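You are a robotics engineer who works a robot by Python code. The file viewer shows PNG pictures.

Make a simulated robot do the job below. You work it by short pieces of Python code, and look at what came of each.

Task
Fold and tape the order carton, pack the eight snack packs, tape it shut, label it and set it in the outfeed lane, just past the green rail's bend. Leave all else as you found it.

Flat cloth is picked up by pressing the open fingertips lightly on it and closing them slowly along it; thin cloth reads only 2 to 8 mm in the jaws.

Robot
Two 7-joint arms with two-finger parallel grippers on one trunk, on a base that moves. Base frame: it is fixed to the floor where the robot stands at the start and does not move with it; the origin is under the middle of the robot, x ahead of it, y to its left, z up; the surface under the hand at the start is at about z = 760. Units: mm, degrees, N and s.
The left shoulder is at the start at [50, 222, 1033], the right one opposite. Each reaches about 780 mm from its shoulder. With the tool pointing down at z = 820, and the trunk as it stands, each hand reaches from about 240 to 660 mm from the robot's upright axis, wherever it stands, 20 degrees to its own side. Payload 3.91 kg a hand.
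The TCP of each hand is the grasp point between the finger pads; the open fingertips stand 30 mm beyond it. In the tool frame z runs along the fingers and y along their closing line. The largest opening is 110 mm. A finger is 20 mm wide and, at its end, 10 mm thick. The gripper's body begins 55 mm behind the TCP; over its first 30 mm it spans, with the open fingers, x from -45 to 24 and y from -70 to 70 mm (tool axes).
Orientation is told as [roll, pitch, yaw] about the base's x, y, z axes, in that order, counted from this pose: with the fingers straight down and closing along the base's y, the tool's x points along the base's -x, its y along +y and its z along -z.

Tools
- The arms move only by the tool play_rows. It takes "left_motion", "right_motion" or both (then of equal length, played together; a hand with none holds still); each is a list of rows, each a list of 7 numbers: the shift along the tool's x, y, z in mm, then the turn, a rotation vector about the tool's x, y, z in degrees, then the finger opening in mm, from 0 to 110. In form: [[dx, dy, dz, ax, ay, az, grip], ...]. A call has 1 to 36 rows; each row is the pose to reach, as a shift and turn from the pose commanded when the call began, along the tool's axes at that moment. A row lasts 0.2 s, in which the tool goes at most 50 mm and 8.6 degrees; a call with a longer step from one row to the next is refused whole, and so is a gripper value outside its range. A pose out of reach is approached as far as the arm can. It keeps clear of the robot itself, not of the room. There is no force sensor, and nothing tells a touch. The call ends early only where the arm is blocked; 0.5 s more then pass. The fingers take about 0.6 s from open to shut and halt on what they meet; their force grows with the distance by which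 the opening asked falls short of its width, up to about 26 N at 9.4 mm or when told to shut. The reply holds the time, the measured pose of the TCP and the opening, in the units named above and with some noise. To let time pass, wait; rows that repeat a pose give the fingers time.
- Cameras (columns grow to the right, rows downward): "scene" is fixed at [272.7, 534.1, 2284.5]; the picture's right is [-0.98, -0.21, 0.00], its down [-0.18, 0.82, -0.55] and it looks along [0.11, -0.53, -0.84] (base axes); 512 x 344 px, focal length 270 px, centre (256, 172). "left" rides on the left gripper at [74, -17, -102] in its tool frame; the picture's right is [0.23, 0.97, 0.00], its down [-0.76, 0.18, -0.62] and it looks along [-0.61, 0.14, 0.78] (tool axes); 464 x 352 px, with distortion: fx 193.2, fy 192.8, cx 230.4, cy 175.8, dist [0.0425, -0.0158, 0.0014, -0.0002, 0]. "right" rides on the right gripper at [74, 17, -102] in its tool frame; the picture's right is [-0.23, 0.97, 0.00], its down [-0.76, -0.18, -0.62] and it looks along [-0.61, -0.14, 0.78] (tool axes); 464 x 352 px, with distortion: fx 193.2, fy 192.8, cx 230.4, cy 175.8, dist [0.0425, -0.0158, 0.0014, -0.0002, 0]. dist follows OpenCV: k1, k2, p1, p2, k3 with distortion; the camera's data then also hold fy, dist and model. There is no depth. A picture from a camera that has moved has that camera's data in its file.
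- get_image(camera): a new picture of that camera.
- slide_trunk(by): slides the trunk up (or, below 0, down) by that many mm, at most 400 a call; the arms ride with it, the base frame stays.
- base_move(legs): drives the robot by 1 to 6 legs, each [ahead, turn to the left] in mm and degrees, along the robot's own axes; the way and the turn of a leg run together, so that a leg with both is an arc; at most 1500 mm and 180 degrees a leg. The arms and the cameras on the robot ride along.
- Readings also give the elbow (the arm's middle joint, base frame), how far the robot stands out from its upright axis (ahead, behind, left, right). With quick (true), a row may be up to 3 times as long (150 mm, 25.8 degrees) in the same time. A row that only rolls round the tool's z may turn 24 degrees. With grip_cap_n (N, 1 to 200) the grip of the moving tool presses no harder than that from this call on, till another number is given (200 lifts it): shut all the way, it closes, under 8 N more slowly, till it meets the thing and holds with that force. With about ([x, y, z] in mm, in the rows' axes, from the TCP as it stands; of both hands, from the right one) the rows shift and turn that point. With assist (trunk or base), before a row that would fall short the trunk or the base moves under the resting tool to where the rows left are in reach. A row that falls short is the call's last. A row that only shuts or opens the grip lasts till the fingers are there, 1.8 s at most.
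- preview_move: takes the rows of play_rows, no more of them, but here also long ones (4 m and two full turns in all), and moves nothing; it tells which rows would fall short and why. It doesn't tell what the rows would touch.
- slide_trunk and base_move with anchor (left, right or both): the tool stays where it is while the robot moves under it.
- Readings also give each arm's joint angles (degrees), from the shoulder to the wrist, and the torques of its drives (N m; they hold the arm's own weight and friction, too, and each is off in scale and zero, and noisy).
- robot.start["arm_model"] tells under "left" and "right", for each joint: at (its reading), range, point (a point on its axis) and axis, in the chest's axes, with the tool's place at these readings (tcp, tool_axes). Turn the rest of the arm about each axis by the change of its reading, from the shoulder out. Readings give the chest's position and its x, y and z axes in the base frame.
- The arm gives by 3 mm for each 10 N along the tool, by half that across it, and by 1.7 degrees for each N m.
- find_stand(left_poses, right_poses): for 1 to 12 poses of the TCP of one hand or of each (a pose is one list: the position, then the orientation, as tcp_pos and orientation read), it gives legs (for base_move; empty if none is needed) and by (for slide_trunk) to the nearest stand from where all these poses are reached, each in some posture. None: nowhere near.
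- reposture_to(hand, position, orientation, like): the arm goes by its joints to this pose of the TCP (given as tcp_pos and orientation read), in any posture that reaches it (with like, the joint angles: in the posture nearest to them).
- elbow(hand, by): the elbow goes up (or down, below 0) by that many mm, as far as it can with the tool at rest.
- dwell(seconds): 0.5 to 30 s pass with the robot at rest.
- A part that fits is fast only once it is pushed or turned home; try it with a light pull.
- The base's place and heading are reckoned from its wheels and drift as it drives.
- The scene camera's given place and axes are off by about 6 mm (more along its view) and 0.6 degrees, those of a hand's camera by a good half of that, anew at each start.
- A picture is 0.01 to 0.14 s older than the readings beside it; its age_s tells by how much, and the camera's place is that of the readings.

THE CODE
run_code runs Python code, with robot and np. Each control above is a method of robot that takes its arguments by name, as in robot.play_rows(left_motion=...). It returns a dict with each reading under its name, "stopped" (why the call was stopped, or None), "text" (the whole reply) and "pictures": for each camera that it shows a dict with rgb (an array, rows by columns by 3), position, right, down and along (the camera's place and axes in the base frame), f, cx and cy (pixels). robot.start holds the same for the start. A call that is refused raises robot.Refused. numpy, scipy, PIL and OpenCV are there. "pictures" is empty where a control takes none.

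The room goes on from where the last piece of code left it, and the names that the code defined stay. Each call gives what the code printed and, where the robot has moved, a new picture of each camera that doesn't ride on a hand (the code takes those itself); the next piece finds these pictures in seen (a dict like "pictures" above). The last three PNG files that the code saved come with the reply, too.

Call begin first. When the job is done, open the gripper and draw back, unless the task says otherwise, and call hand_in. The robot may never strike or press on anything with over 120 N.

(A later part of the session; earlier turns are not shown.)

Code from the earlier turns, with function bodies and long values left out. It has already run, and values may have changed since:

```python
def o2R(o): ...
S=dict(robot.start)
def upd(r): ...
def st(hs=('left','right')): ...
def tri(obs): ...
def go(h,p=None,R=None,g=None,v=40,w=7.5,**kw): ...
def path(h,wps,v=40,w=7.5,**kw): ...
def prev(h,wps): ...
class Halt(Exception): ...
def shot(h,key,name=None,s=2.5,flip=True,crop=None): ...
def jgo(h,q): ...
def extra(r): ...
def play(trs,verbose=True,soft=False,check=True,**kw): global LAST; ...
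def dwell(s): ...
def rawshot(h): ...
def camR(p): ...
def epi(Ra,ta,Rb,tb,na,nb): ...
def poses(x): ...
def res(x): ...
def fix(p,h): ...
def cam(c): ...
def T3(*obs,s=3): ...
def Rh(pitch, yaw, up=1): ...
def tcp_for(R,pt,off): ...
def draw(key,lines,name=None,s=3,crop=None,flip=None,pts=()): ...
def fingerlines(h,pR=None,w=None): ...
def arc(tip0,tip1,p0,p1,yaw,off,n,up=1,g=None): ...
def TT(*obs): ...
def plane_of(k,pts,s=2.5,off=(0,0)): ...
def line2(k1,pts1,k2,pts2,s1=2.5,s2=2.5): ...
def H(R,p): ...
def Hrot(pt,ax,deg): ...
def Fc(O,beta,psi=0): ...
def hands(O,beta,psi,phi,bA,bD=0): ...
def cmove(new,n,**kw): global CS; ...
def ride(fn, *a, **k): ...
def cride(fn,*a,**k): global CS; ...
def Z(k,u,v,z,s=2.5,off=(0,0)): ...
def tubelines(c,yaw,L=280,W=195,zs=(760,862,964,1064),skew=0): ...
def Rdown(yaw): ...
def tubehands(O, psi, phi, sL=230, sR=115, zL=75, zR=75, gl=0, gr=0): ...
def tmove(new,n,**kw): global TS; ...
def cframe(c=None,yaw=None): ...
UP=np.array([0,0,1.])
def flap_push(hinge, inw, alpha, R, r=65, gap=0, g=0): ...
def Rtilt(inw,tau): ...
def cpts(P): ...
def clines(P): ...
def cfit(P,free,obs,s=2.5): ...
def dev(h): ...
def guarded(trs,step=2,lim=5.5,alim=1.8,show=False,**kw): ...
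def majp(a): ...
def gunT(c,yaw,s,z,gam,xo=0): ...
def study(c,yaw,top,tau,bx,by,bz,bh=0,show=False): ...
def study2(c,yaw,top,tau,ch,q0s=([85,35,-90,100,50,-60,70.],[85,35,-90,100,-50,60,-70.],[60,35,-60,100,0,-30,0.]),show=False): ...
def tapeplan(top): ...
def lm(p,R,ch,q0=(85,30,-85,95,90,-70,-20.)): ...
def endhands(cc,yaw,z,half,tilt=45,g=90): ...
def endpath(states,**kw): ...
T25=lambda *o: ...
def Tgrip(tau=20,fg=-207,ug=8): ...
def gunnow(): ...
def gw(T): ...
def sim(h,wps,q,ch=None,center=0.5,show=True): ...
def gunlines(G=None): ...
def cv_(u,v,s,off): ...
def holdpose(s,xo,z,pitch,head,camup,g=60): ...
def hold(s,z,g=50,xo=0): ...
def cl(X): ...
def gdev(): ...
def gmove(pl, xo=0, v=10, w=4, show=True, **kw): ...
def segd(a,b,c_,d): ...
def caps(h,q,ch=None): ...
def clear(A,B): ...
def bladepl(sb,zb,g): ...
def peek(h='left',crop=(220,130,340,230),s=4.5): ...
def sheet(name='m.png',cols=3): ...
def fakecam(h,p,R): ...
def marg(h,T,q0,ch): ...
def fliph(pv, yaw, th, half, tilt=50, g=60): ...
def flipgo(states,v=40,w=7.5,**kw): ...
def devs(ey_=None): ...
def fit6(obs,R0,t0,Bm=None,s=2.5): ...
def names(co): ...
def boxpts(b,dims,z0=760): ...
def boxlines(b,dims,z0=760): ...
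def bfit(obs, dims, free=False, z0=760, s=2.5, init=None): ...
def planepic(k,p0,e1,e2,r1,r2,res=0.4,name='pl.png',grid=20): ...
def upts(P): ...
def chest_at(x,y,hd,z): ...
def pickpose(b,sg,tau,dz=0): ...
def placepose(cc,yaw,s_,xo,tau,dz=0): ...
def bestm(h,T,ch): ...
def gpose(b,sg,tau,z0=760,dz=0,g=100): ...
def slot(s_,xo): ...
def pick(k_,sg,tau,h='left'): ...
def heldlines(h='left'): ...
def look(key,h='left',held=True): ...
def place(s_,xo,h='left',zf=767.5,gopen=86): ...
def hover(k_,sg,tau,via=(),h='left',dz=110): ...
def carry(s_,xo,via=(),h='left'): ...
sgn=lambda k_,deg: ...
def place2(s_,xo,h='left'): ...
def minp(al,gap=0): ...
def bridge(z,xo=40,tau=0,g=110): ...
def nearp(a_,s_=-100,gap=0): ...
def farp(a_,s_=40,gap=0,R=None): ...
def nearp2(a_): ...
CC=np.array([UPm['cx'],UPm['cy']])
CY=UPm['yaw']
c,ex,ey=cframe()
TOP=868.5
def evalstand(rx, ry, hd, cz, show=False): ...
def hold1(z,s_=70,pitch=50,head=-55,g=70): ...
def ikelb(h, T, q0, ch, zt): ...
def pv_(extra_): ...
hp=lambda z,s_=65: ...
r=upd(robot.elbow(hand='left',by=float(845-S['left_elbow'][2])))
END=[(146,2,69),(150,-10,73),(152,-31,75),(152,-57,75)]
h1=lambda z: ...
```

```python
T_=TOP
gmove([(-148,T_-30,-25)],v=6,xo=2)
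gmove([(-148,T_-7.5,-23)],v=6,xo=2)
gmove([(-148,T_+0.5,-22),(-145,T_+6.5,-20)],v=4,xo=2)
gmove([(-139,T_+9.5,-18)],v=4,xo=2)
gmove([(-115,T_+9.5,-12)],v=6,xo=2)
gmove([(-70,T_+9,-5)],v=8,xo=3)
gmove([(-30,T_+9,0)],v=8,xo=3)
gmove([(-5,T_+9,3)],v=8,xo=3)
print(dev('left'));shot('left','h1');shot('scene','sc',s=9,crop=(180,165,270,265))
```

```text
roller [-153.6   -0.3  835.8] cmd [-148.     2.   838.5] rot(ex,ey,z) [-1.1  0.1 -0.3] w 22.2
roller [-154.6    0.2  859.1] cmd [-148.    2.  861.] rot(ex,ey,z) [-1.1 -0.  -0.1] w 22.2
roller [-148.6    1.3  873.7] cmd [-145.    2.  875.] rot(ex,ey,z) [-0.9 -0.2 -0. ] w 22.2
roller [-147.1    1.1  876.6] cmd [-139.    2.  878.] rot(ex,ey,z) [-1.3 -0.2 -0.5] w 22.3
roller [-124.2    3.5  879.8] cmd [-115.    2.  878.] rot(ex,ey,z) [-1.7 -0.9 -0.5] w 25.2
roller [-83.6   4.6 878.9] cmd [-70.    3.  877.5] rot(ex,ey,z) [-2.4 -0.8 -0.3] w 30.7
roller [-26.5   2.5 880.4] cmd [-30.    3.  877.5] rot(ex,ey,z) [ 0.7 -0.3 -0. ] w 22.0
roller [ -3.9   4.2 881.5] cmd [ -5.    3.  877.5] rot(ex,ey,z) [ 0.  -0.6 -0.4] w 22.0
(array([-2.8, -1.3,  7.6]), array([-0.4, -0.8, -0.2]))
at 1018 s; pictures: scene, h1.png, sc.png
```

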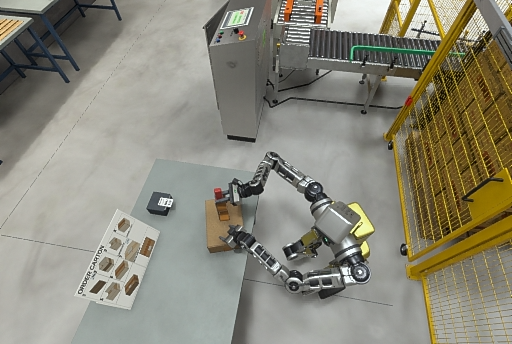

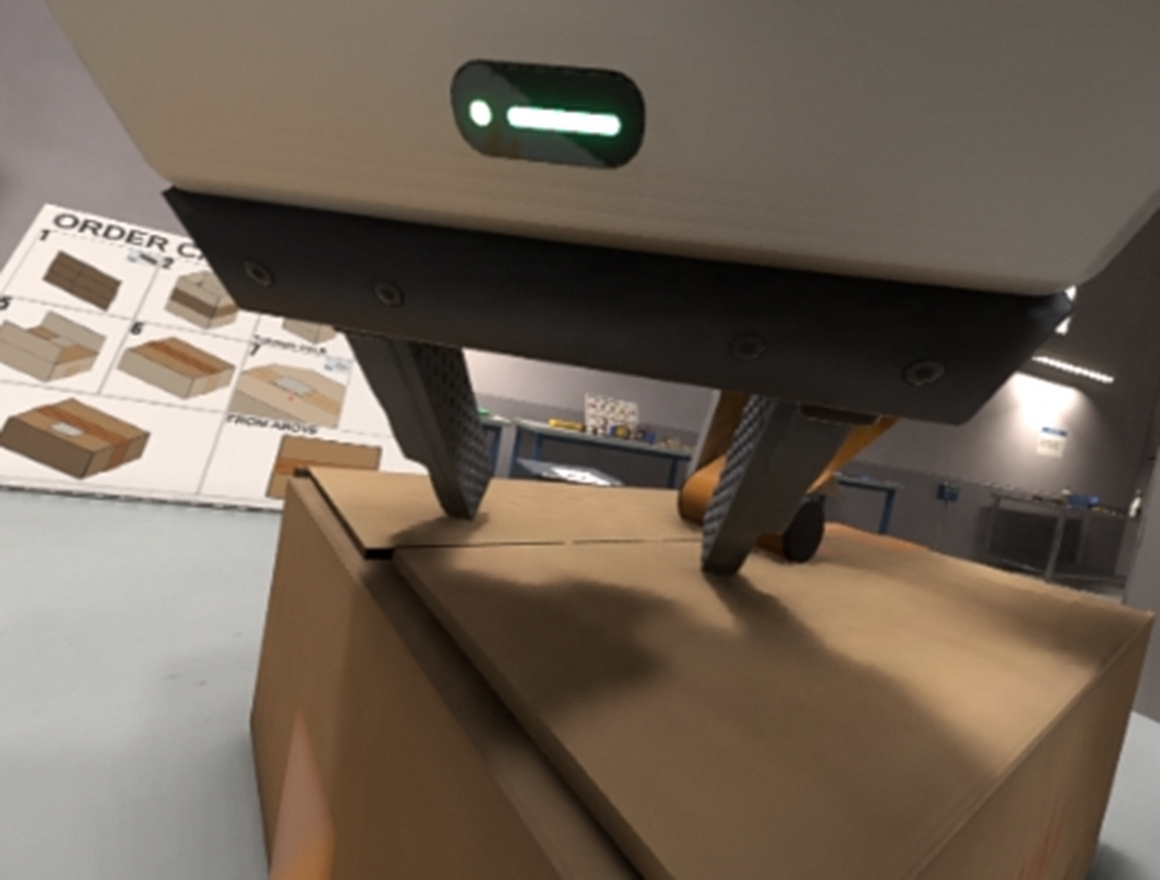

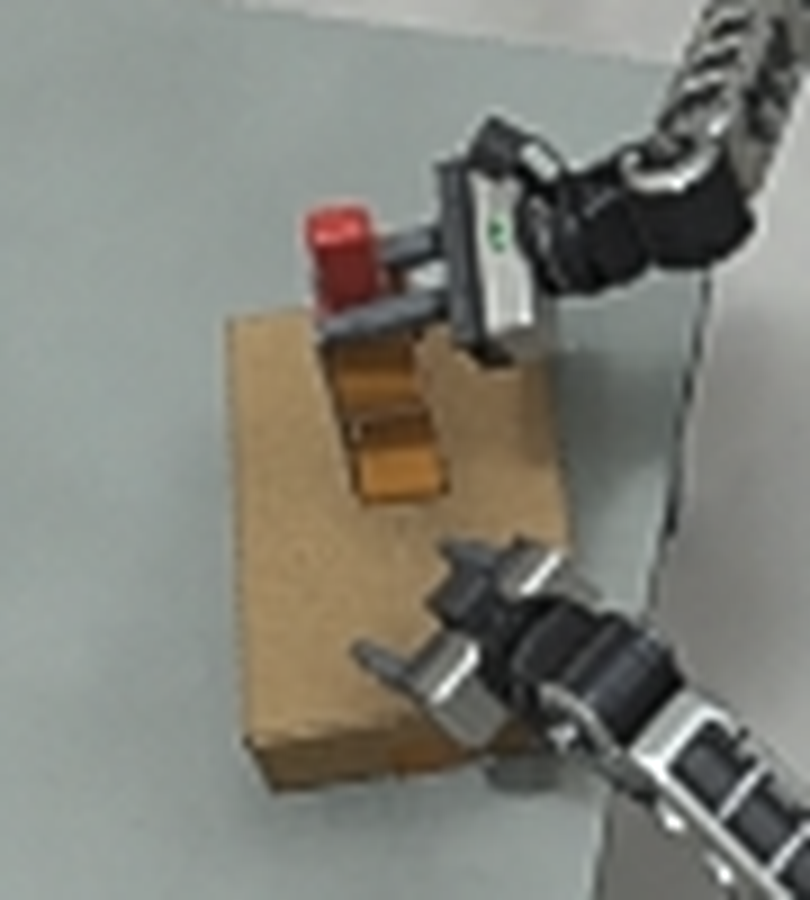

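```python
gmove([(-5,T_+8,3)],xo=3)
path('left',[h1(TOP+8),h1(TOP+50)],v=12,verbose=False)
print(gdev())
path('left',[((440,20,975),o2R([0,-40,-25]),100),((470,-90,960),o2R([0,-32,-5]),100)],v=30)
shot('left','h1',s=3);draw('h1',gunlines(),'h1b.png',s=6,crop=(150,130,340,270));
```

```text
roller [ -3.7   3.6 881.6] cmd [ -5.    3.  876.5] rot(ex,ey,z) [ 0.1 -0.6  0. ] w 22.0
roller [ -3.7   3.7 881.6] cmd [ -5.    3.  876.5] rot(ex,ey,z) [ 0.2 -0.5  0. ] w 22.0
PREVIEW (rows from 0 of 8): left hand would fall short: row 7, 8 (row 7: joint 2 at its end (1 is at the shoulder); short by 9.0 mm and 2.0 degrees; no clear posture reaches the last pose from here; it does with the tool turned by [-25.0, 2.0, -16.0] degrees about the base axes; with assist the robot looks for a place from which the rows are in reach)
Traceback (most recent call last):
  File "code186", line 4, in <module>
    path('left',[((440,20,975),o2R([0,-40,-25]),100),((470,-90,960),o2R([0,-32,-5]),100)],v=30)
    ~~~~^^^^^^^^^^^^^^^^^^^^^^^^^^^^^^^^^^^^^^^^^^^^^^^^^^^^^^^^^^^^^^^^^^^^^^^^^^^^^^^^^^^^^^^
  File "code3", line 53, in path
    def path(h,wps,v=40,w=7.5,**kw): return move(**{h:wps},v=v,w=w,**kw)
                                            ~~~~^^^^^^^^^^^^^^^^^^^^^^^^
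  File "code3", line 50, in move
    return play(mk(left,right,v,w),verbose,**kw)
  File "code16", line 18, in play
    print('PREVIEW (rows from %d of %d):'%(i,n),t);raise Halt()
                                                   ^^^^^^^^^^^^
Halt
at 1020 s; pictures: scene
```

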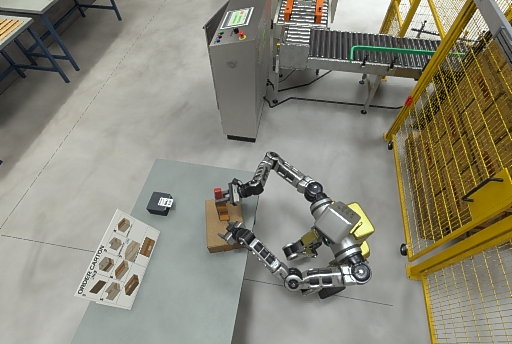

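```python
Tv=(np.array([465,-5,965.]),o2R([0,-45,-25]))
m,q=marg('left',Tv,S['left_joint angles'],None);print(m,clear(caps('left',q),caps('right',S['right_joint angles'])))
path('left',[((470,50,965),o2R([0,-46,-25]),110),(*Tv,110)],v=30)
shot('left','h1',s=3);draw('h1',gunlines(),'h1b.png',s=6,crop=(150,130,340,270));
```

```text
9.71878804267213 31.47130512478047
left at [463.4  -5.6 963. ] o [  0.1 -45.3 -24.6] w 110.3 err [-1.6 -0.6 -2. ] 0.6deg q [ 75 -16 -59  78  48 -78  22]
at 1021 s; pictures: scene, h1.png, h1b.png
```

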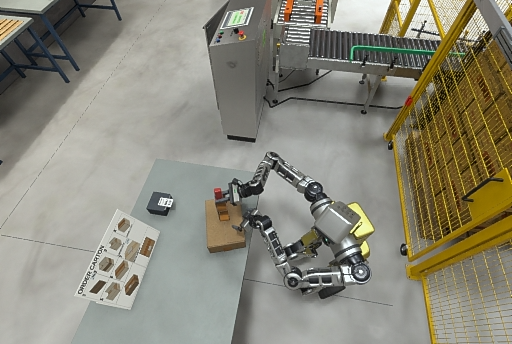

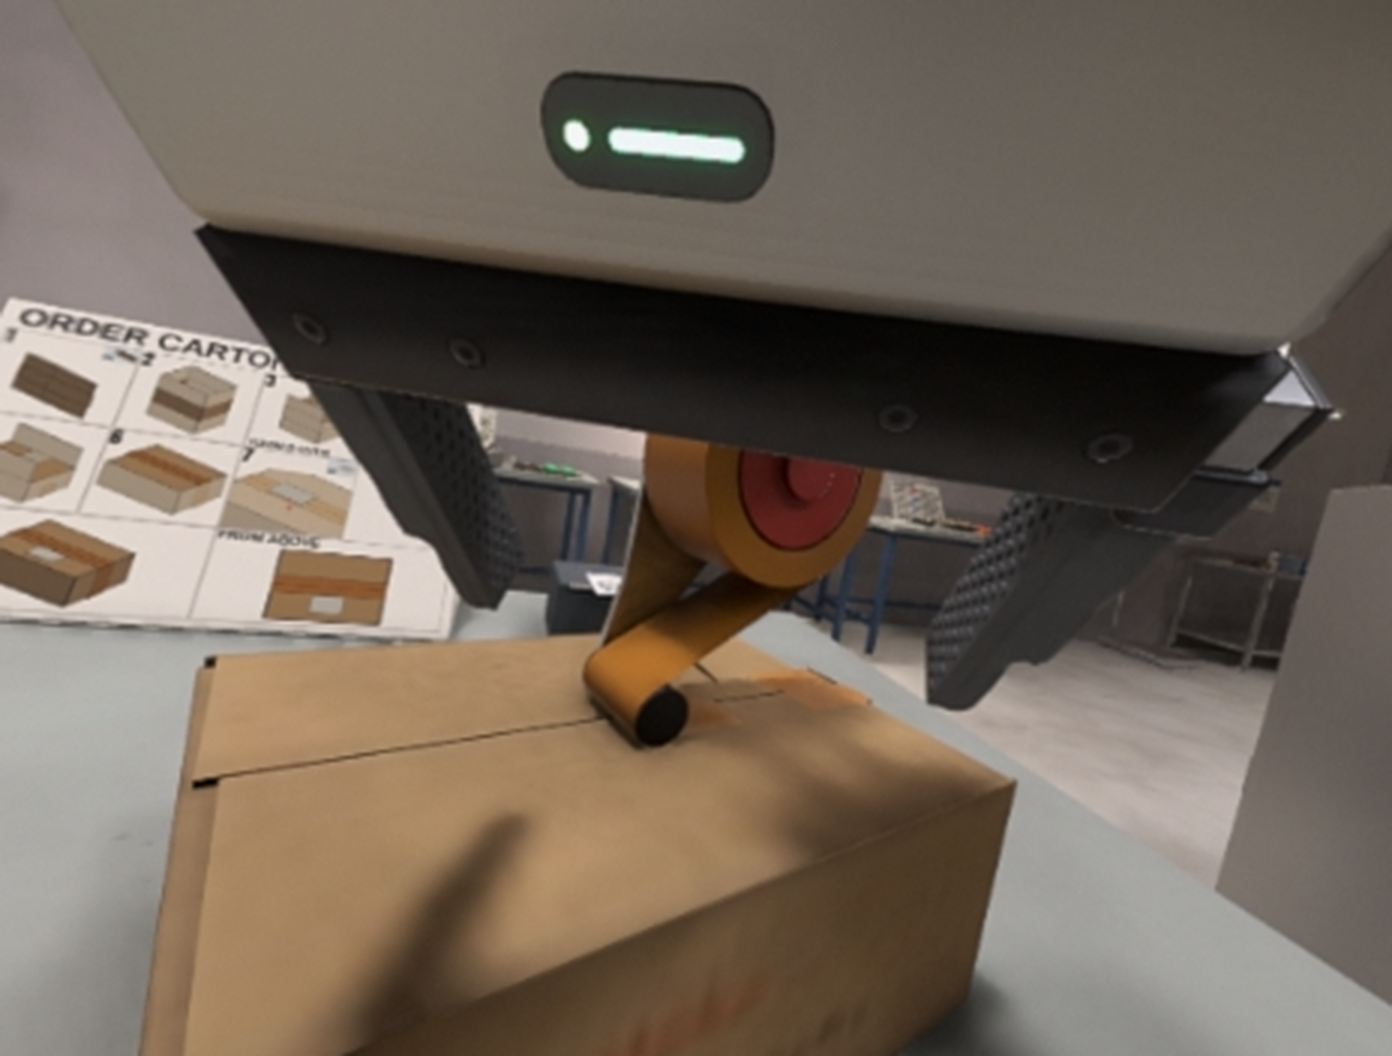

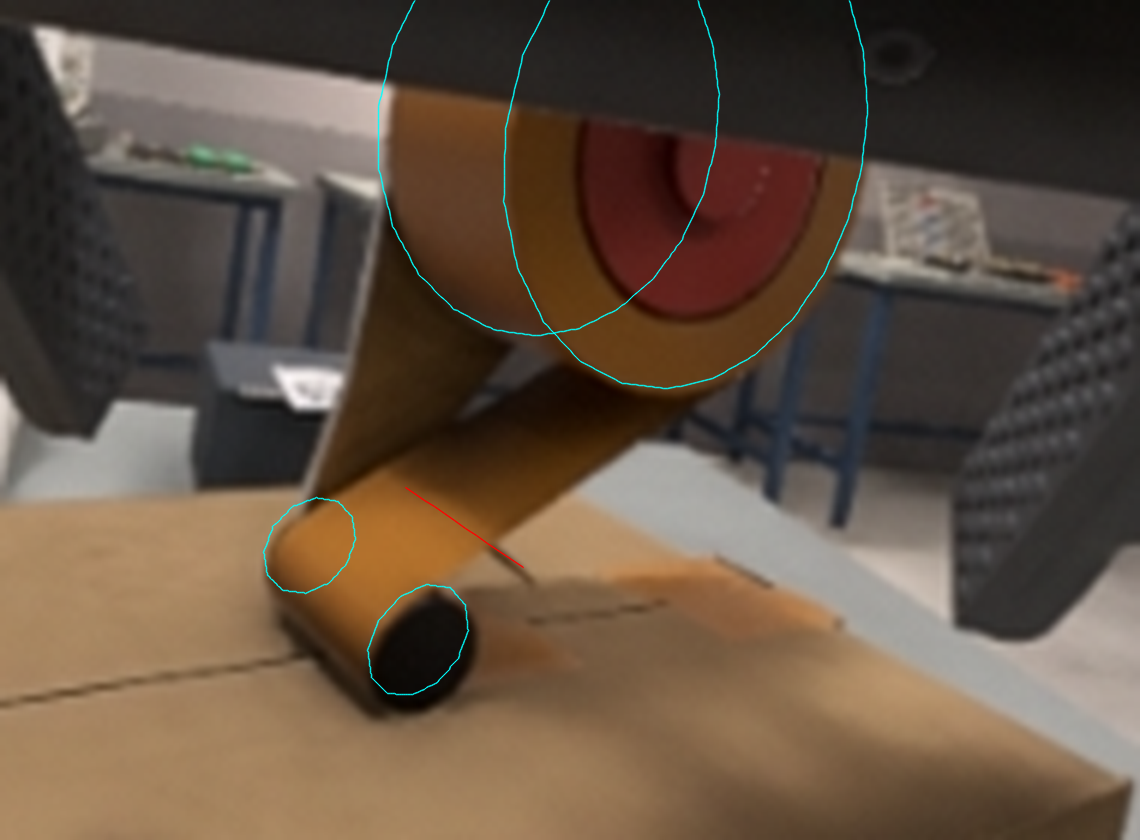

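```python
print([cl(Z('h1',u,v,869.5,3)).round() for u,v in((740,725),(810,711),(872,703),(753,681))])
path('left',[((480,50,965),o2R([0,-46,-25]),80),h1(TOP+45),h1(TOP+10)],v=30,verbose=False)
guarded({'left':[h1(TOP+z) for z in(4,0,-3,-5)]},lim=9,alim=2)
gmove([(-5,T_+20,5)],v=4,xo=2)
gmove([(-134,T_+20,6)],v=15,xo=2)
gmove([(-134,T_+13,6)],v=4,xo=2)
gmove([(-134,T_+10,6)],v=2,xo=2)
def groll(pl,xo=2,v=7):
    for q in pl:
        gmove([q],v=v,xo=xo)
        if S['right_width']>23.5: print('JAWS PRIED');raise Halt()
groll([(-120,T_+10,7),(-100,T_+9.5,8),(-80,T_+9.5,8),(-60,T_+9.5,8),(-35,T_+9.5,7),(-10,T_+9.5,6)])
shot('left','h1')
```

```text
[array([-47., -24., 870.]), array([-94., -23., 870.]), array([-140.,  -25.,  870.]), array([-89.,  16., 870.])]
done {'left': ([-1.2, -1.2, 6.2], [-0.3, -0.7, -0.4])}
roller [ -4.8   1.  888. ] cmd [ -5.    2.  888.5] rot(ex,ey,z) [ 0.1  0.  -0.1] w 22.0
roller [-133.1   -0.6  887.5] cmd [-134.     2.   888.5] rot(ex,ey,z) [ 0.1  0.1 -0.1] w 22.0
roller [-134.     0.4  880.9] cmd [-134.     2.   881.5] rot(ex,ey,z) [0.  0.2 0.1] w 22.0
roller [-133.8    1.6  880.6] cmd [-134.     2.   878.5] rot(ex,ey,z) [ 0.1 -0.1 -0. ] w 22.0
roller [-119.1    2.5  881.3] cmd [-120.     2.   878.5] rot(ex,ey,z) [-0.2 -0.6 -0.2] w 22.0
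roller [-101.4    0.8  880.5] cmd [-100.    2.  878.] rot(ex,ey,z) [-0.3 -0.4 -0.3] w 22.0
roller [-80.8   1.9 881. ] cmd [-80.   2. 878.] rot(ex,ey,z) [-0.4 -0.4 -0.3] w 22.0
roller [-60.1   1.8 879.9] cmd [-60.   2. 878.] rot(ex,ey,z) [-0.4 -0.5 -0.3] w 22.0
roller [-36.2   1.4 880.8] cmd [-35.   2. 878.] rot(ex,ey,z) [-0.4 -0.3 -0.2] w 22.0
roller [-11.4  -0.1 881.3] cmd [-10.   2. 878.] rot(ex,ey,z) [-0.4 -0.3 -0.4] w 22.0
at 1036 s; pictures: scene, h1.png
```

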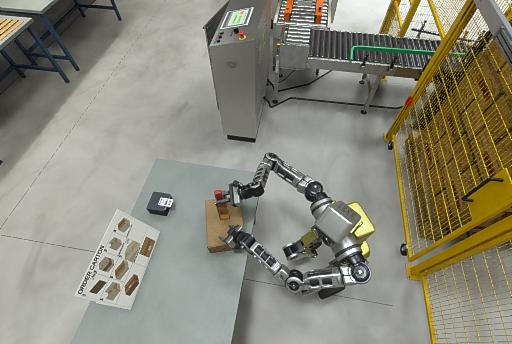

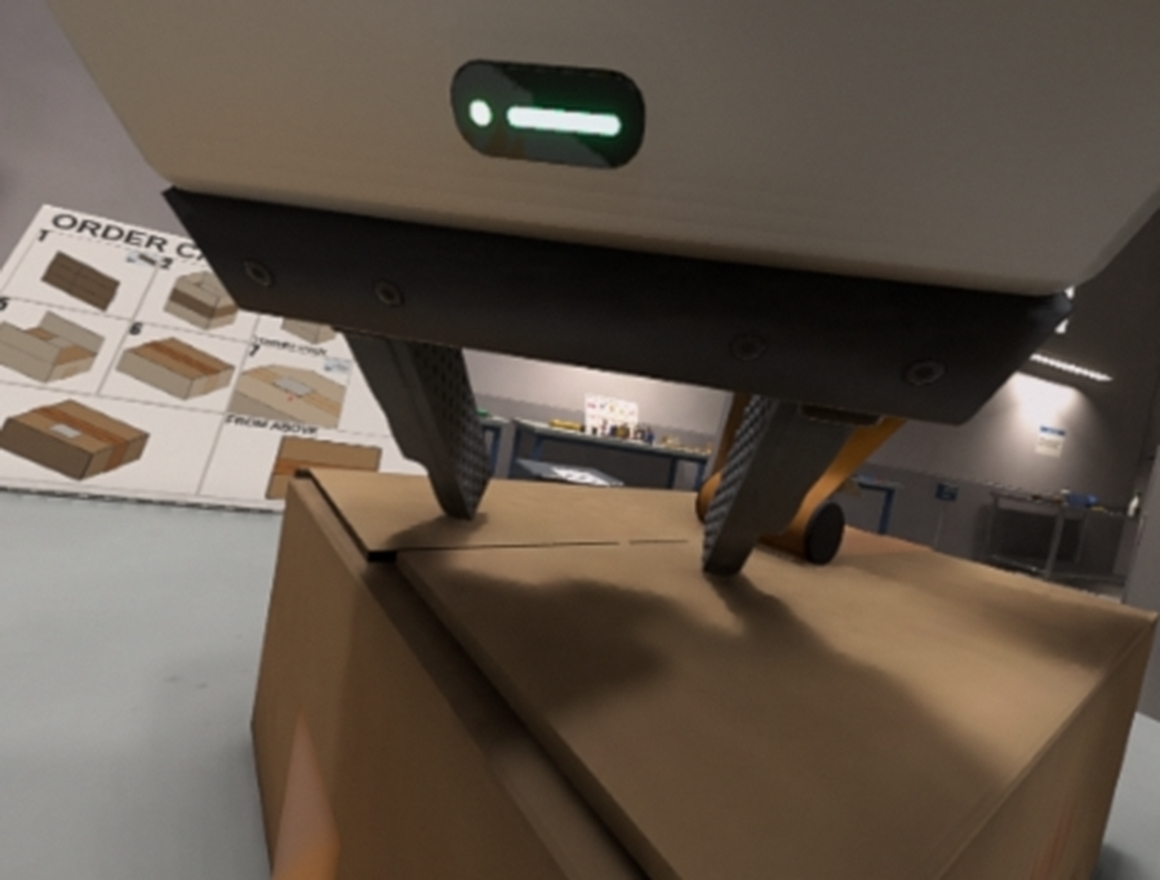

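```python
path('left',[h1(TOP+8),h1(TOP+50)],v=12,verbose=False)
path('left',[((470,50,965),o2R([0,-46,-25]),110),(*Tv,110)],v=30,verbose=False)
shot('left','h1',s=3);draw('h1',[],'h1b.png',s=6,crop=(150,130,340,270))
path('left',[((440,25,950),o2R([0,-60,-15]),100),(hp(TOP+40)[0]-ex*25,hp(TOP+40)[1],100),hp(TOP+15)],v=30)
r=upd(robot.elbow(hand='left',by=float(825-S['left_elbow'][2])));print(S['left_elbow'],r['stopped'])
guarded({'left':[hp(TOP+z) for z in(7,2,-2,-5,-7)]},step=1,lim=10,alim=2.2,show=True)
prev('right',[gw(gunT(CC,CY,s_,TOP+z,g,2)) for s_,z,g in [(60,9,20),(105,8,40),(130,8,60)]+END]);print(gdev())
```

```text
left at [462.1  19.5 893.6] o [ -0.1 -84.8   5.5] w 99.4 err [-1.7 -1.1 -2.5] 0.2deg q [ 49 -10 -77  90 -28 -64  69]
[91.6, 209.9, 825.5] None
0 {'left': ([-1.9, -0.8, -1.7], [0.0, 0.1, -0.1])}
1 {'left': ([-2.3, -0.6, -0.7], [-0.1, -0.0, 0.1])}
2 {'left': ([-2.5, -1.0, 2.9], [0.0, -0.6, 0.0])}
3 {'left': ([-1.5, -0.2, 5.8], [0.0, -0.8, 0.0])}
4 {'left': ([-1.2, -0.7, 7.5], [0.1, -1.2, 0.0])}
done {'left': ([-1.2, -0.7, 7.5], [0.1, -1.2, 0.0])}
every row is in reach
roller [-10.8  -0.  881.3] cmd [-10.   2. 878.] rot(ex,ey,z) [-0.3 -0.2 -0.5] w 22.0
at 1045 s; pictures: scene, h1.png, h1b.png
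```

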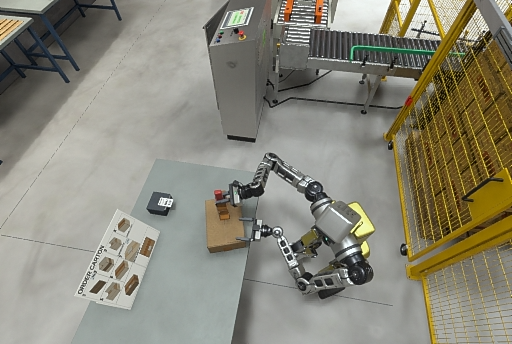

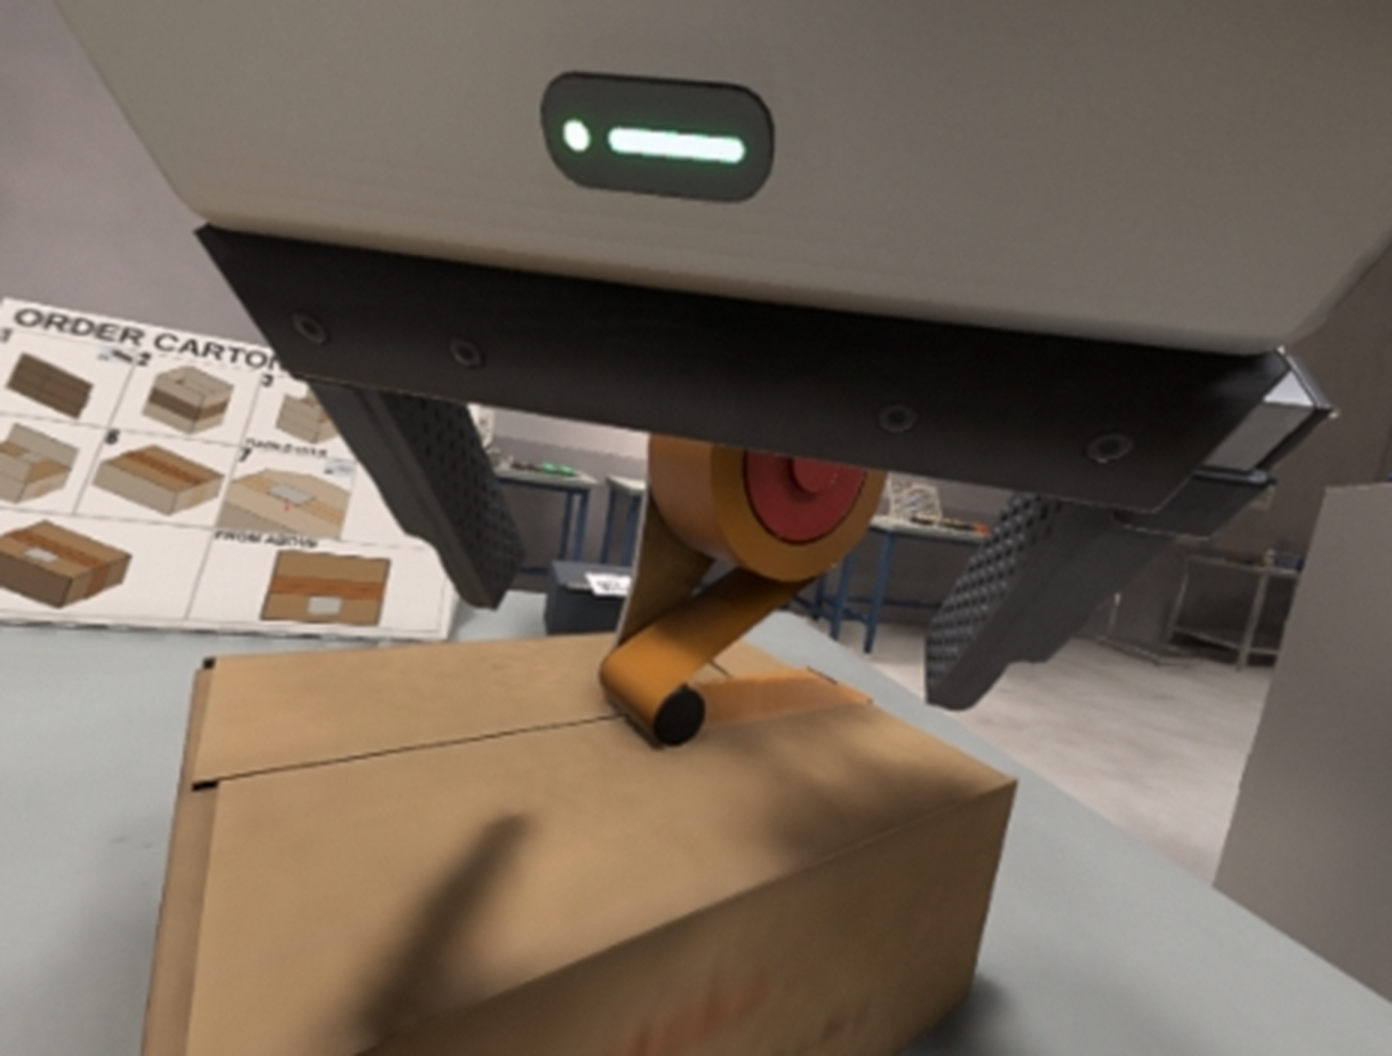

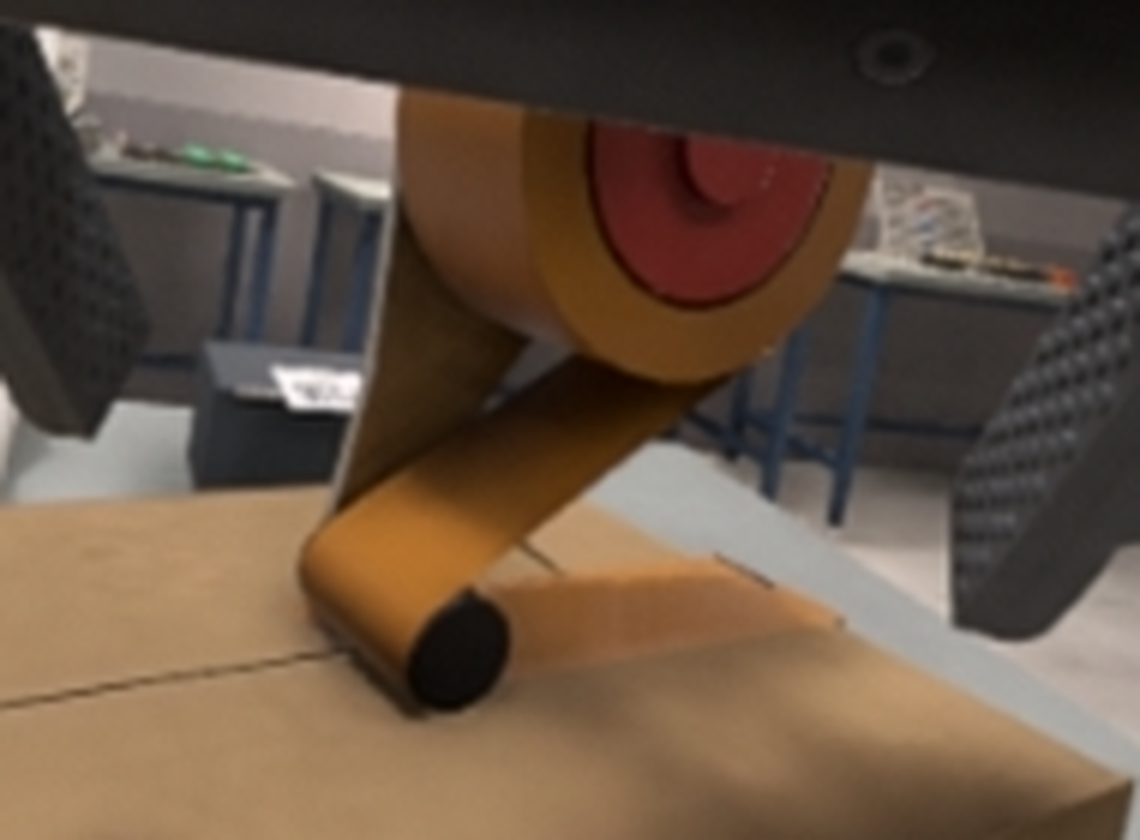

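```python
o_=-98.5
groll([(20,976.5+o_,11),(60,976.2+o_,20),(90,976+o_,33),(112,975.3+o_,46),(130,975+o_,58)])
for q in[(136,974.5,62),(140,974,65),(143,972,67),(145,969,69),(146,965,71),(146,960,72)]: gmove([(q[0],q[1]+o_,q[2])],v=4,xo=2)
print(dev('left'),S['right_joint angles'])
```

```text
roller [ 19.1   0.3 881. ] cmd [ 20.   2. 878.] rot(ex,ey,z) [-0.5 -0.4 -0.2] w 22.0
roller [ 56.5   1.  881.3] cmd [ 60.    2.  877.7] rot(ex,ey,z) [-1.  -0.4 -0.3] w 22.0
roller [ 86.1   2.4 881.1] cmd [ 90.    2.  877.5] rot(ex,ey,z) [-1.4 -0.5 -0.1] w 22.0
roller [109.    1.1 881.3] cmd [112.    2.  876.8] rot(ex,ey,z) [-1.3 -0.2 -0.3] w 22.0
roller [127.3   0.3 881.1] cmd [130.    2.  876.5] rot(ex,ey,z) [-1.3 -0.3 -0.2] w 22.0
roller [134.8   0.3 880. ] cmd [136.   2. 876.] rot(ex,ey,z) [-1.3 -0.1 -0.5] w 22.0
roller [137.5   0.7 879.7] cmd [140.    2.  875.5] rot(ex,ey,z) [-1.5 -0.5 -0.2] w 22.0
roller [140.6   1.  879.6] cmd [143.    2.  873.5] rot(ex,ey,z) [-1.7 -0.5 -0.1] w 21.9
roller [142.9   2.3 877.9] cmd [145.    2.  870.5] rot(ex,ey,z) [-1.6 -0.2  0.2] w 22.3
roller [145.2   1.5 873.6] cmd [146.    2.  866.5] rot(ex,ey,z) [-1.9 -0.4  0.1] w 22.7
roller [142.8   1.5 869.7] cmd [146.    2.  861.5] rot(ex,ey,z) [-2.  -0.4  0. ] w 23.3
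(array([-1.8, -1.5,  7.1]), array([ 0.1, -1.3, -0.1])) [90.6, -11.2, -103.1, 61.7, 14.9, -103.0, -151.9]
at 1056 s; pictures: scene
```

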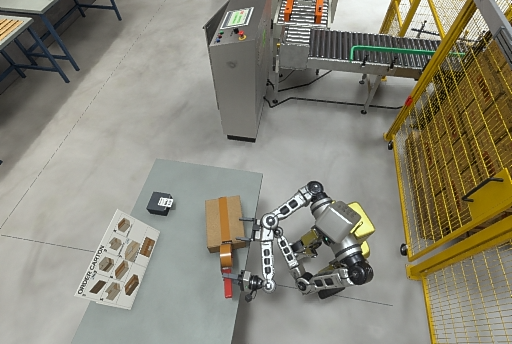

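```python
for q in[(146,873,70),(150,873,71),(153,871,72),(155,867,73),(155,862,74),(154,857,75)]:
    gmove([q],v=4,xo=2)
    if S['right_width']>22.9: print('pried');break
shot('scene','sc',s=9,crop=(185,200,285,300))
```

```text
roller [145.6   1.6 875.4] cmd [146.   2. 873.] rot(ex,ey,z) [-0.6 -0.2  0.3] w 22.3
roller [151.3   1.5 872.6] cmd [150.   2. 873.] rot(ex,ey,z) [ 0.1 -0.2 -0.3] w 21.9
roller [153.7   2.8 869.2] cmd [153.   2. 871.] rot(ex,ey,z) [0.2 0.2 0.2] w 22.0
roller [155.6   2.4 865.8] cmd [155.   2. 867.] rot(ex,ey,z) [0.2 0.1 0.2] w 22.0
roller [156.1   3.2 860.7] cmd [155.   2. 862.] rot(ex,ey,z) [0.1 0.1 0.1] w 22.0
roller [154.1   2.5 856.7] cmd [154.   2. 857.] rot(ex,ey,z) [-0.1 -0.2  0. ] w 22.0
at 1062 s; pictures: scene, sc.png
```

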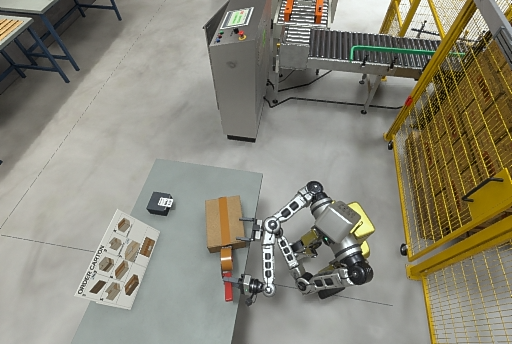

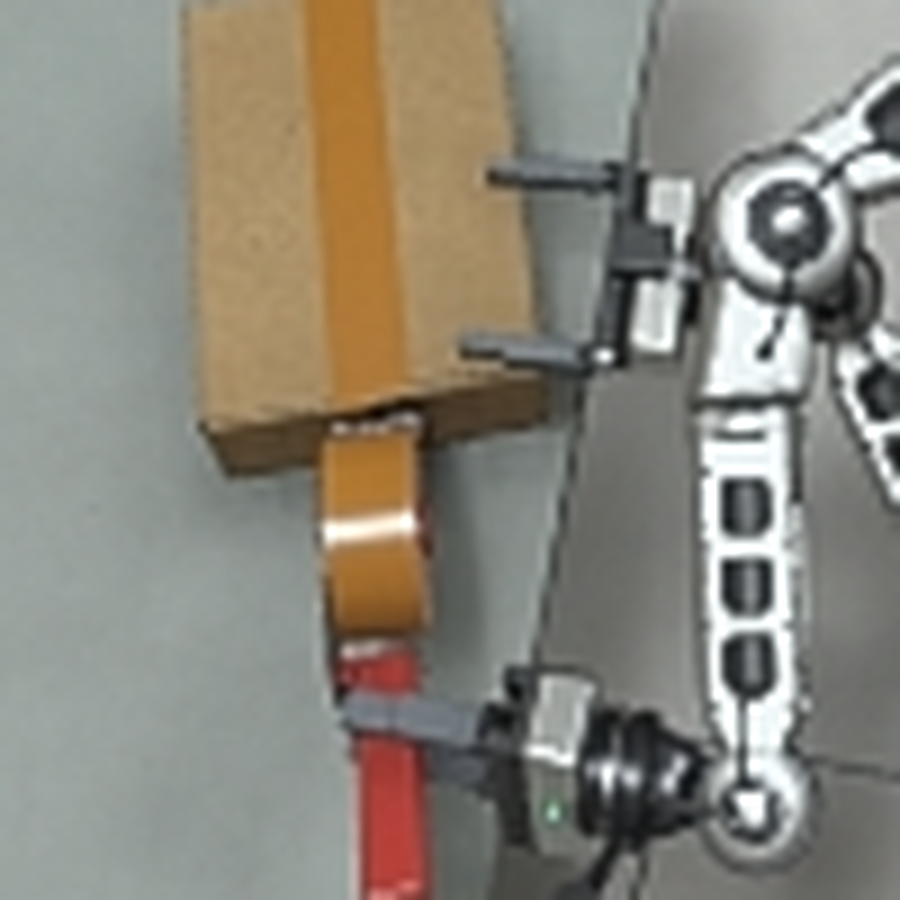

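```python
for q in[(152,859,75),(150,859,75),(148,859,75),(146,859,75),(144,858,75)]:
    gmove([q],v=4,xo=2)
    if S['right_width']>22.9: print('pried');break
print(dev('left'))
```

```text
roller [153.    2.2 857.8] cmd [152.   2. 859.] rot(ex,ey,z) [ 0.3 -0.1  0.3] w 22.0
roller [152.8   2.  857.5] cmd [150.   2. 859.] rot(ex,ey,z) [ 0.4 -0.1  0.3] w 22.0
roller [152.5   3.6 855.2] cmd [148.   2. 859.] rot(ex,ey,z) [ 0.7 -0.1  0.5] w 22.0
roller [151.9   3.1 854.8] cmd [146.   2. 859.] rot(ex,ey,z) [ 1.  -0.1  0.6] w 22.3
roller [149.2   2.6 854.1] cmd [144.   2. 858.] rot(ex,ey,z) [ 1.  -0.1  0.6] w 22.8
(array([-1.6, -0.2,  6.9]), array([ 0.1, -1.3, -0.1]))
at 1064 s; pictures: scene
```

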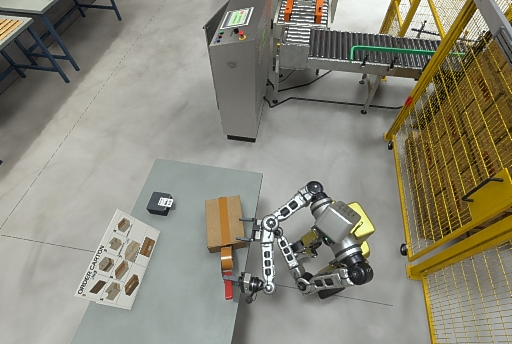

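```python
for q in[(146,856,75),(146,845,75),(146,834,75),(146,823,75),(146,812,75)]:
    gmove([q],v=4,xo=2)
    if S['right_width']>23.5: print('pried');break
print(dev('left'),S['right_joint angles'])
gmove([(158,811,75)],v=4,xo=2)
gmove([(165,818,55),(165,825,40)],v=6,xo=2)
shot('scene','sc',s=9,crop=(185,200,285,300))
```

```text
roller [149.2   2.5 851.9] cmd [146.   2. 856.] rot(ex,ey,z) [ 0.7 -0.1  0.3] w 22.8
roller [149.6   3.  841.9] cmd [146.   2. 845.] rot(ex,ey,z) [ 0.6 -0.1  0.3] w 22.8
roller [148.7   2.8 830.5] cmd [146.   2. 834.] rot(ex,ey,z) [ 0.7 -0.1  0.3] w 22.8
roller [149.2   1.6 819.6] cmd [146.   2. 823.] rot(ex,ey,z) [0.7 0.  0.2] w 22.8
roller [149.    2.  810.1] cmd [146.   2. 812.] rot(ex,ey,z) [0.8 0.1 0.3] w 22.8
(array([-1.6, -0.2,  6.9]), array([ 0.1, -1.3, -0.1])) [83.5, -14.1, -106.5, 55.5, 11.9, -100.1, -147.8]
roller [158.9   0.6 811.2] cmd [158.   2. 811.] rot(ex,ey,z) [-0.2 -0.1 -0.1] w 22.8
roller [162.9   3.4 824.9] cmd [165.   2. 825.] rot(ex,ey,z) [-0.1 -0.1 -0.1] w 22.4
at 1072 s; pictures: scene, sc.png
```

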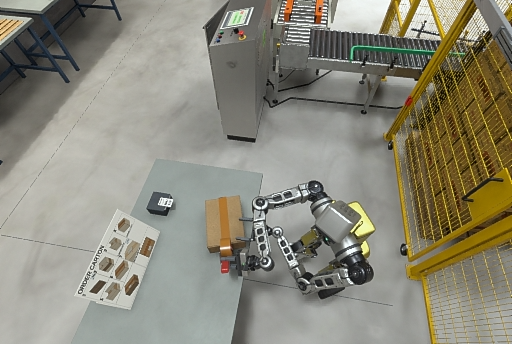

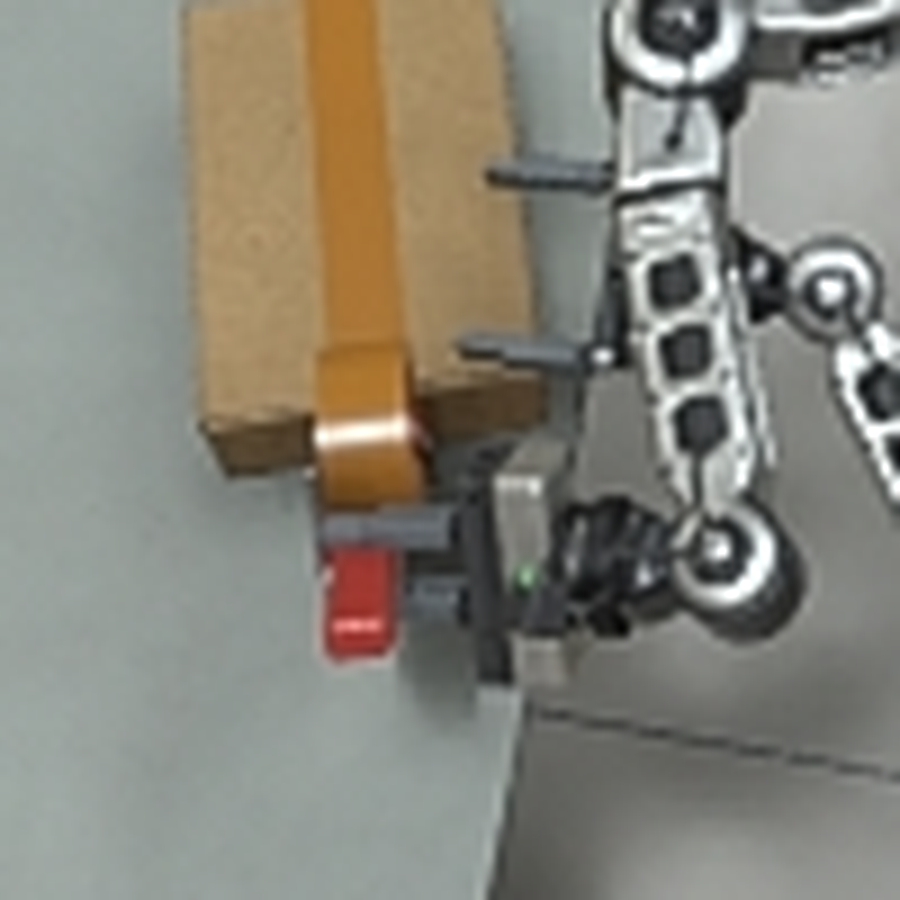

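```python
gmove([(178,828,40)],v=6,xo=2)
Tv2=(np.array([410,135,860.]),o2R([0,-68,-15]))
m,q=marg('left',Tv2,S['left_joint angles'],None);cl_=clear(caps('left',q),caps('right',S['right_joint angles']));print(m,cl_)
if cl_>10:
    path('left',[hp(TOP+12),(hp(TOP+15)[0]-ex*75,None,None)],v=15,verbose=False)
    go('left',*Tv2,110,v=25)
    shot('left','h3',s=3);draw('h3',gunlines(),'h3b.png',s=6,crop=(150,130,340,270))
```

```text
roller [177.3   2.8 825.9] cmd [178.   2. 828.] rot(ex,ey,z) [-0.1 -0.1 -0.1] w 22.4
35.40471797500399 39.35068522808241
left at [409.6 135.5 858.2] o [  0.6 -68.1 -15.8] w 109.7 err [-0.4  0.5 -1.8] 0.3deg q [ 53  21 -70 109  20 -46  41]
at 1077 s; pictures: scene, h3.png, h3b.png
```

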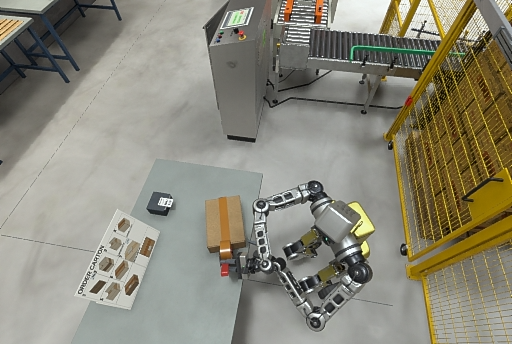

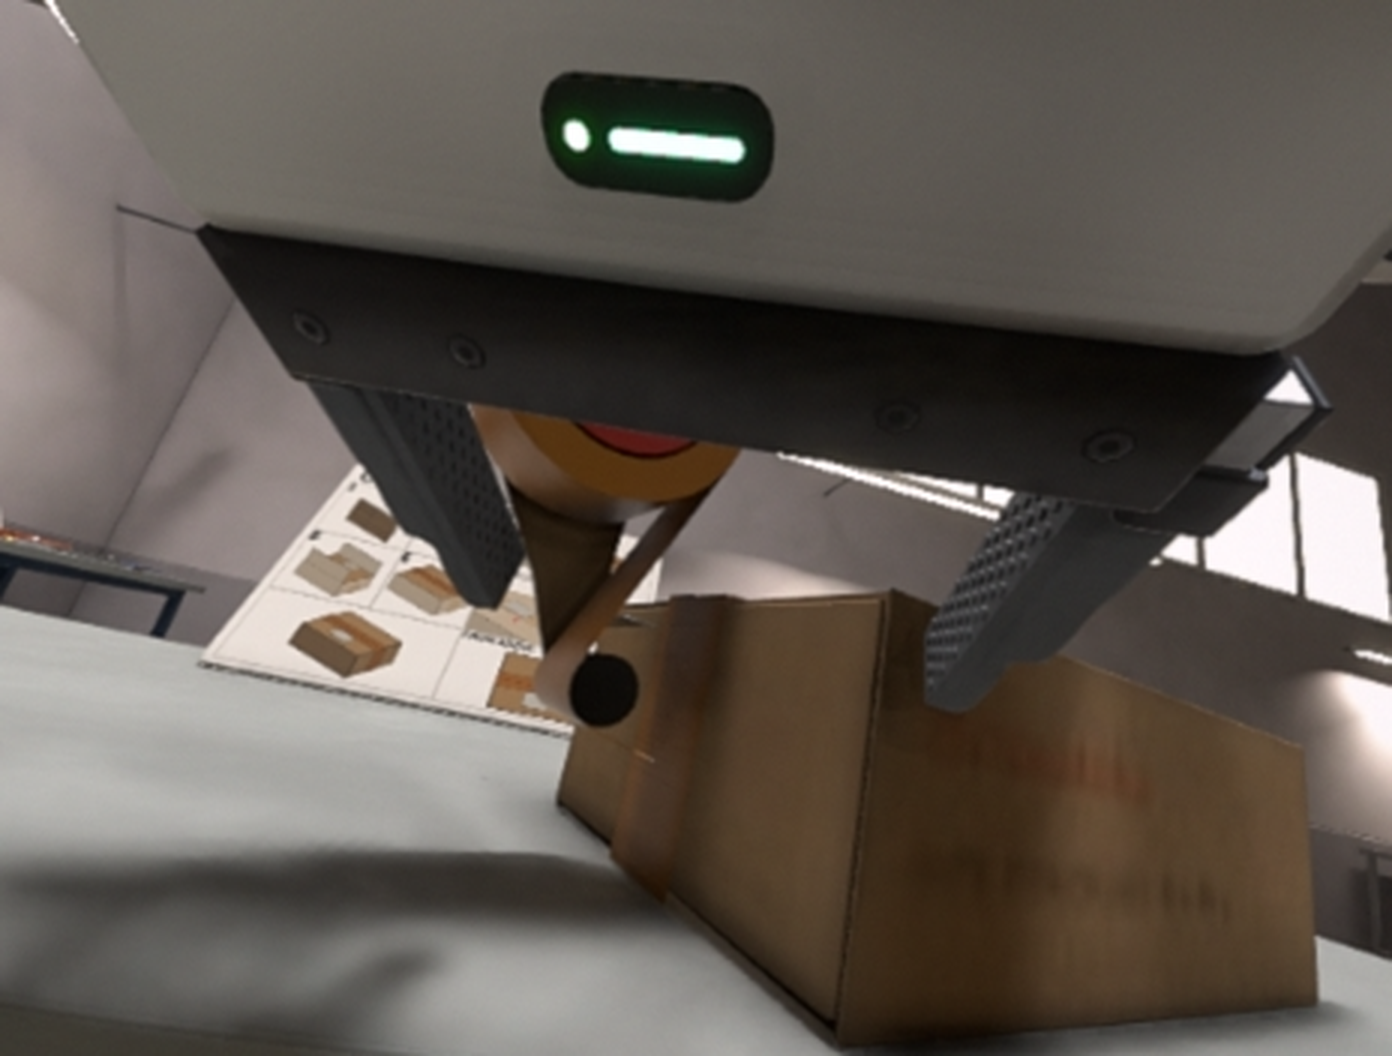

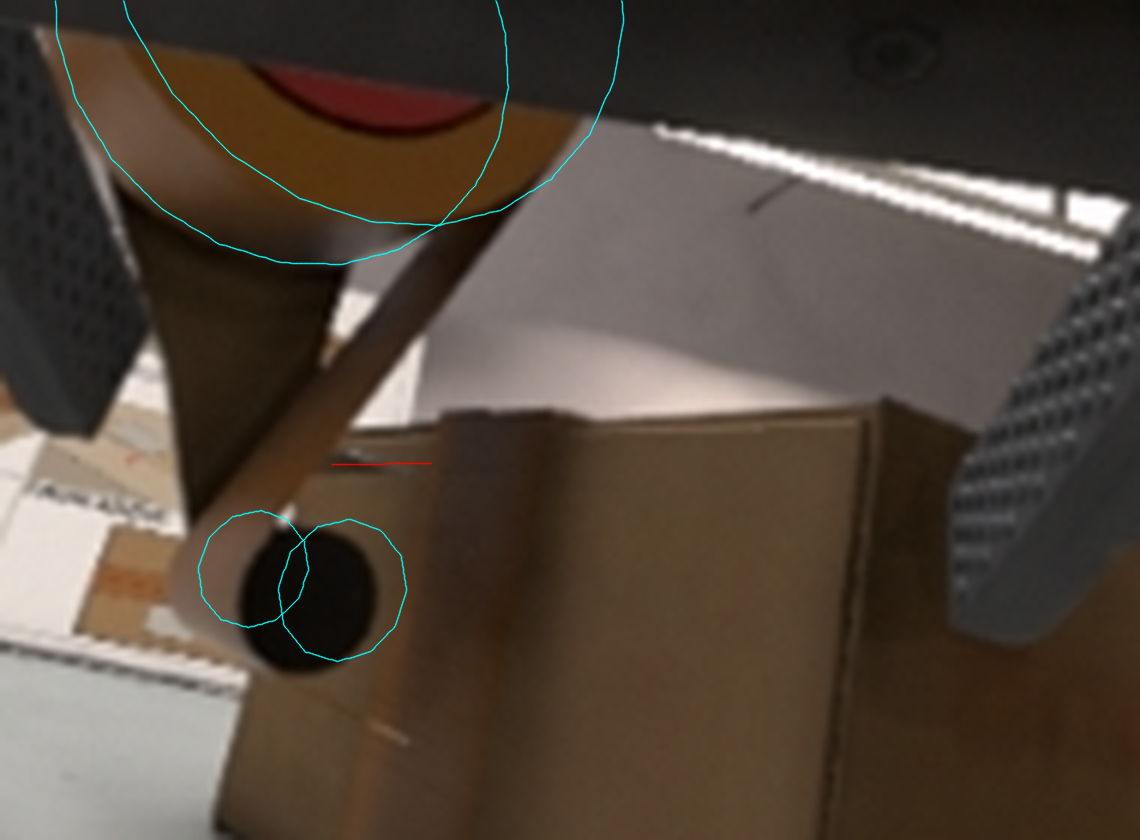

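```python
path('left',[(hp(TOP+20)[0]-ex*75,hp(TOP+20)[1],100),hp(TOP+14)],v=25,verbose=False)
r=upd(robot.elbow(hand='left',by=float(825-S['left_elbow'][2])));print(S['left_elbow'],r['stopped'])
guarded({'left':[hp(TOP+z) for z in(5,0,-4,-7)]},step=1,lim=10,alim=2.2)
for sb in (150,143,139,136,133,130,127,125):
    gmove([bladepl(sb,TOP-20,24)],v=5,xo=2)
    rv=dev('right')[1]@ex;print(sb,round(rv,2))
    if rv>0.95 or S['right_width']>23.6: break
dwell(0.6);print(gdev())
gmove([bladepl(165,TOP-20,24)],v=6,xo=2)
path('left',[hp(TOP+12),(hp(TOP+15)[0]-ex*75,None,None)],v=15,verbose=False)
go('left',*Tv2,110,v=25)
shot('left','h3',s=3);draw('h3',[],'h3b.png',s=6,crop=(150,150,340,310));
```

```text
[87.1, 202.2, 825.1] None
done {'left': ([-1.5, -2.0, 7.6], [0.1, -1.3, -0.3])}
roller [165.8   1.3 825.2] cmd [167.4   2.  827.4] rot(ex,ey,z) [-0.4 -0.1 -0. ] w 22.1
150 -0.4
roller [160.3   2.  826. ] cmd [160.4   2.  827.4] rot(ex,ey,z) [-0.  -0.1 -0.1] w 22.1
143 -0.0
roller [161.3   3.  825.6] cmd [156.4   2.  827.4] rot(ex,ey,z) [ 1.  -0.2  0.3] w 22.1
139 0.96
roller [161.2   3.  825.7] cmd [156.4   2.  827.4] rot(ex,ey,z) [ 1.  -0.2  0.2] w 22.1
roller [181.3   2.3 826. ] cmd [182.4   2.  827.4] rot(ex,ey,z) [-0.1 -0.1 -0.3] w 22.1
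left at [408.8 134.7 859. ] o [ -0.5 -68.2 -14.6] w 108.1 err [-1.2 -0.3 -1. ] 0.3deg q [ 53  21 -70 109  20 -47  41]
at 1090 s; pictures: scene, h3.png, h3b.png
```

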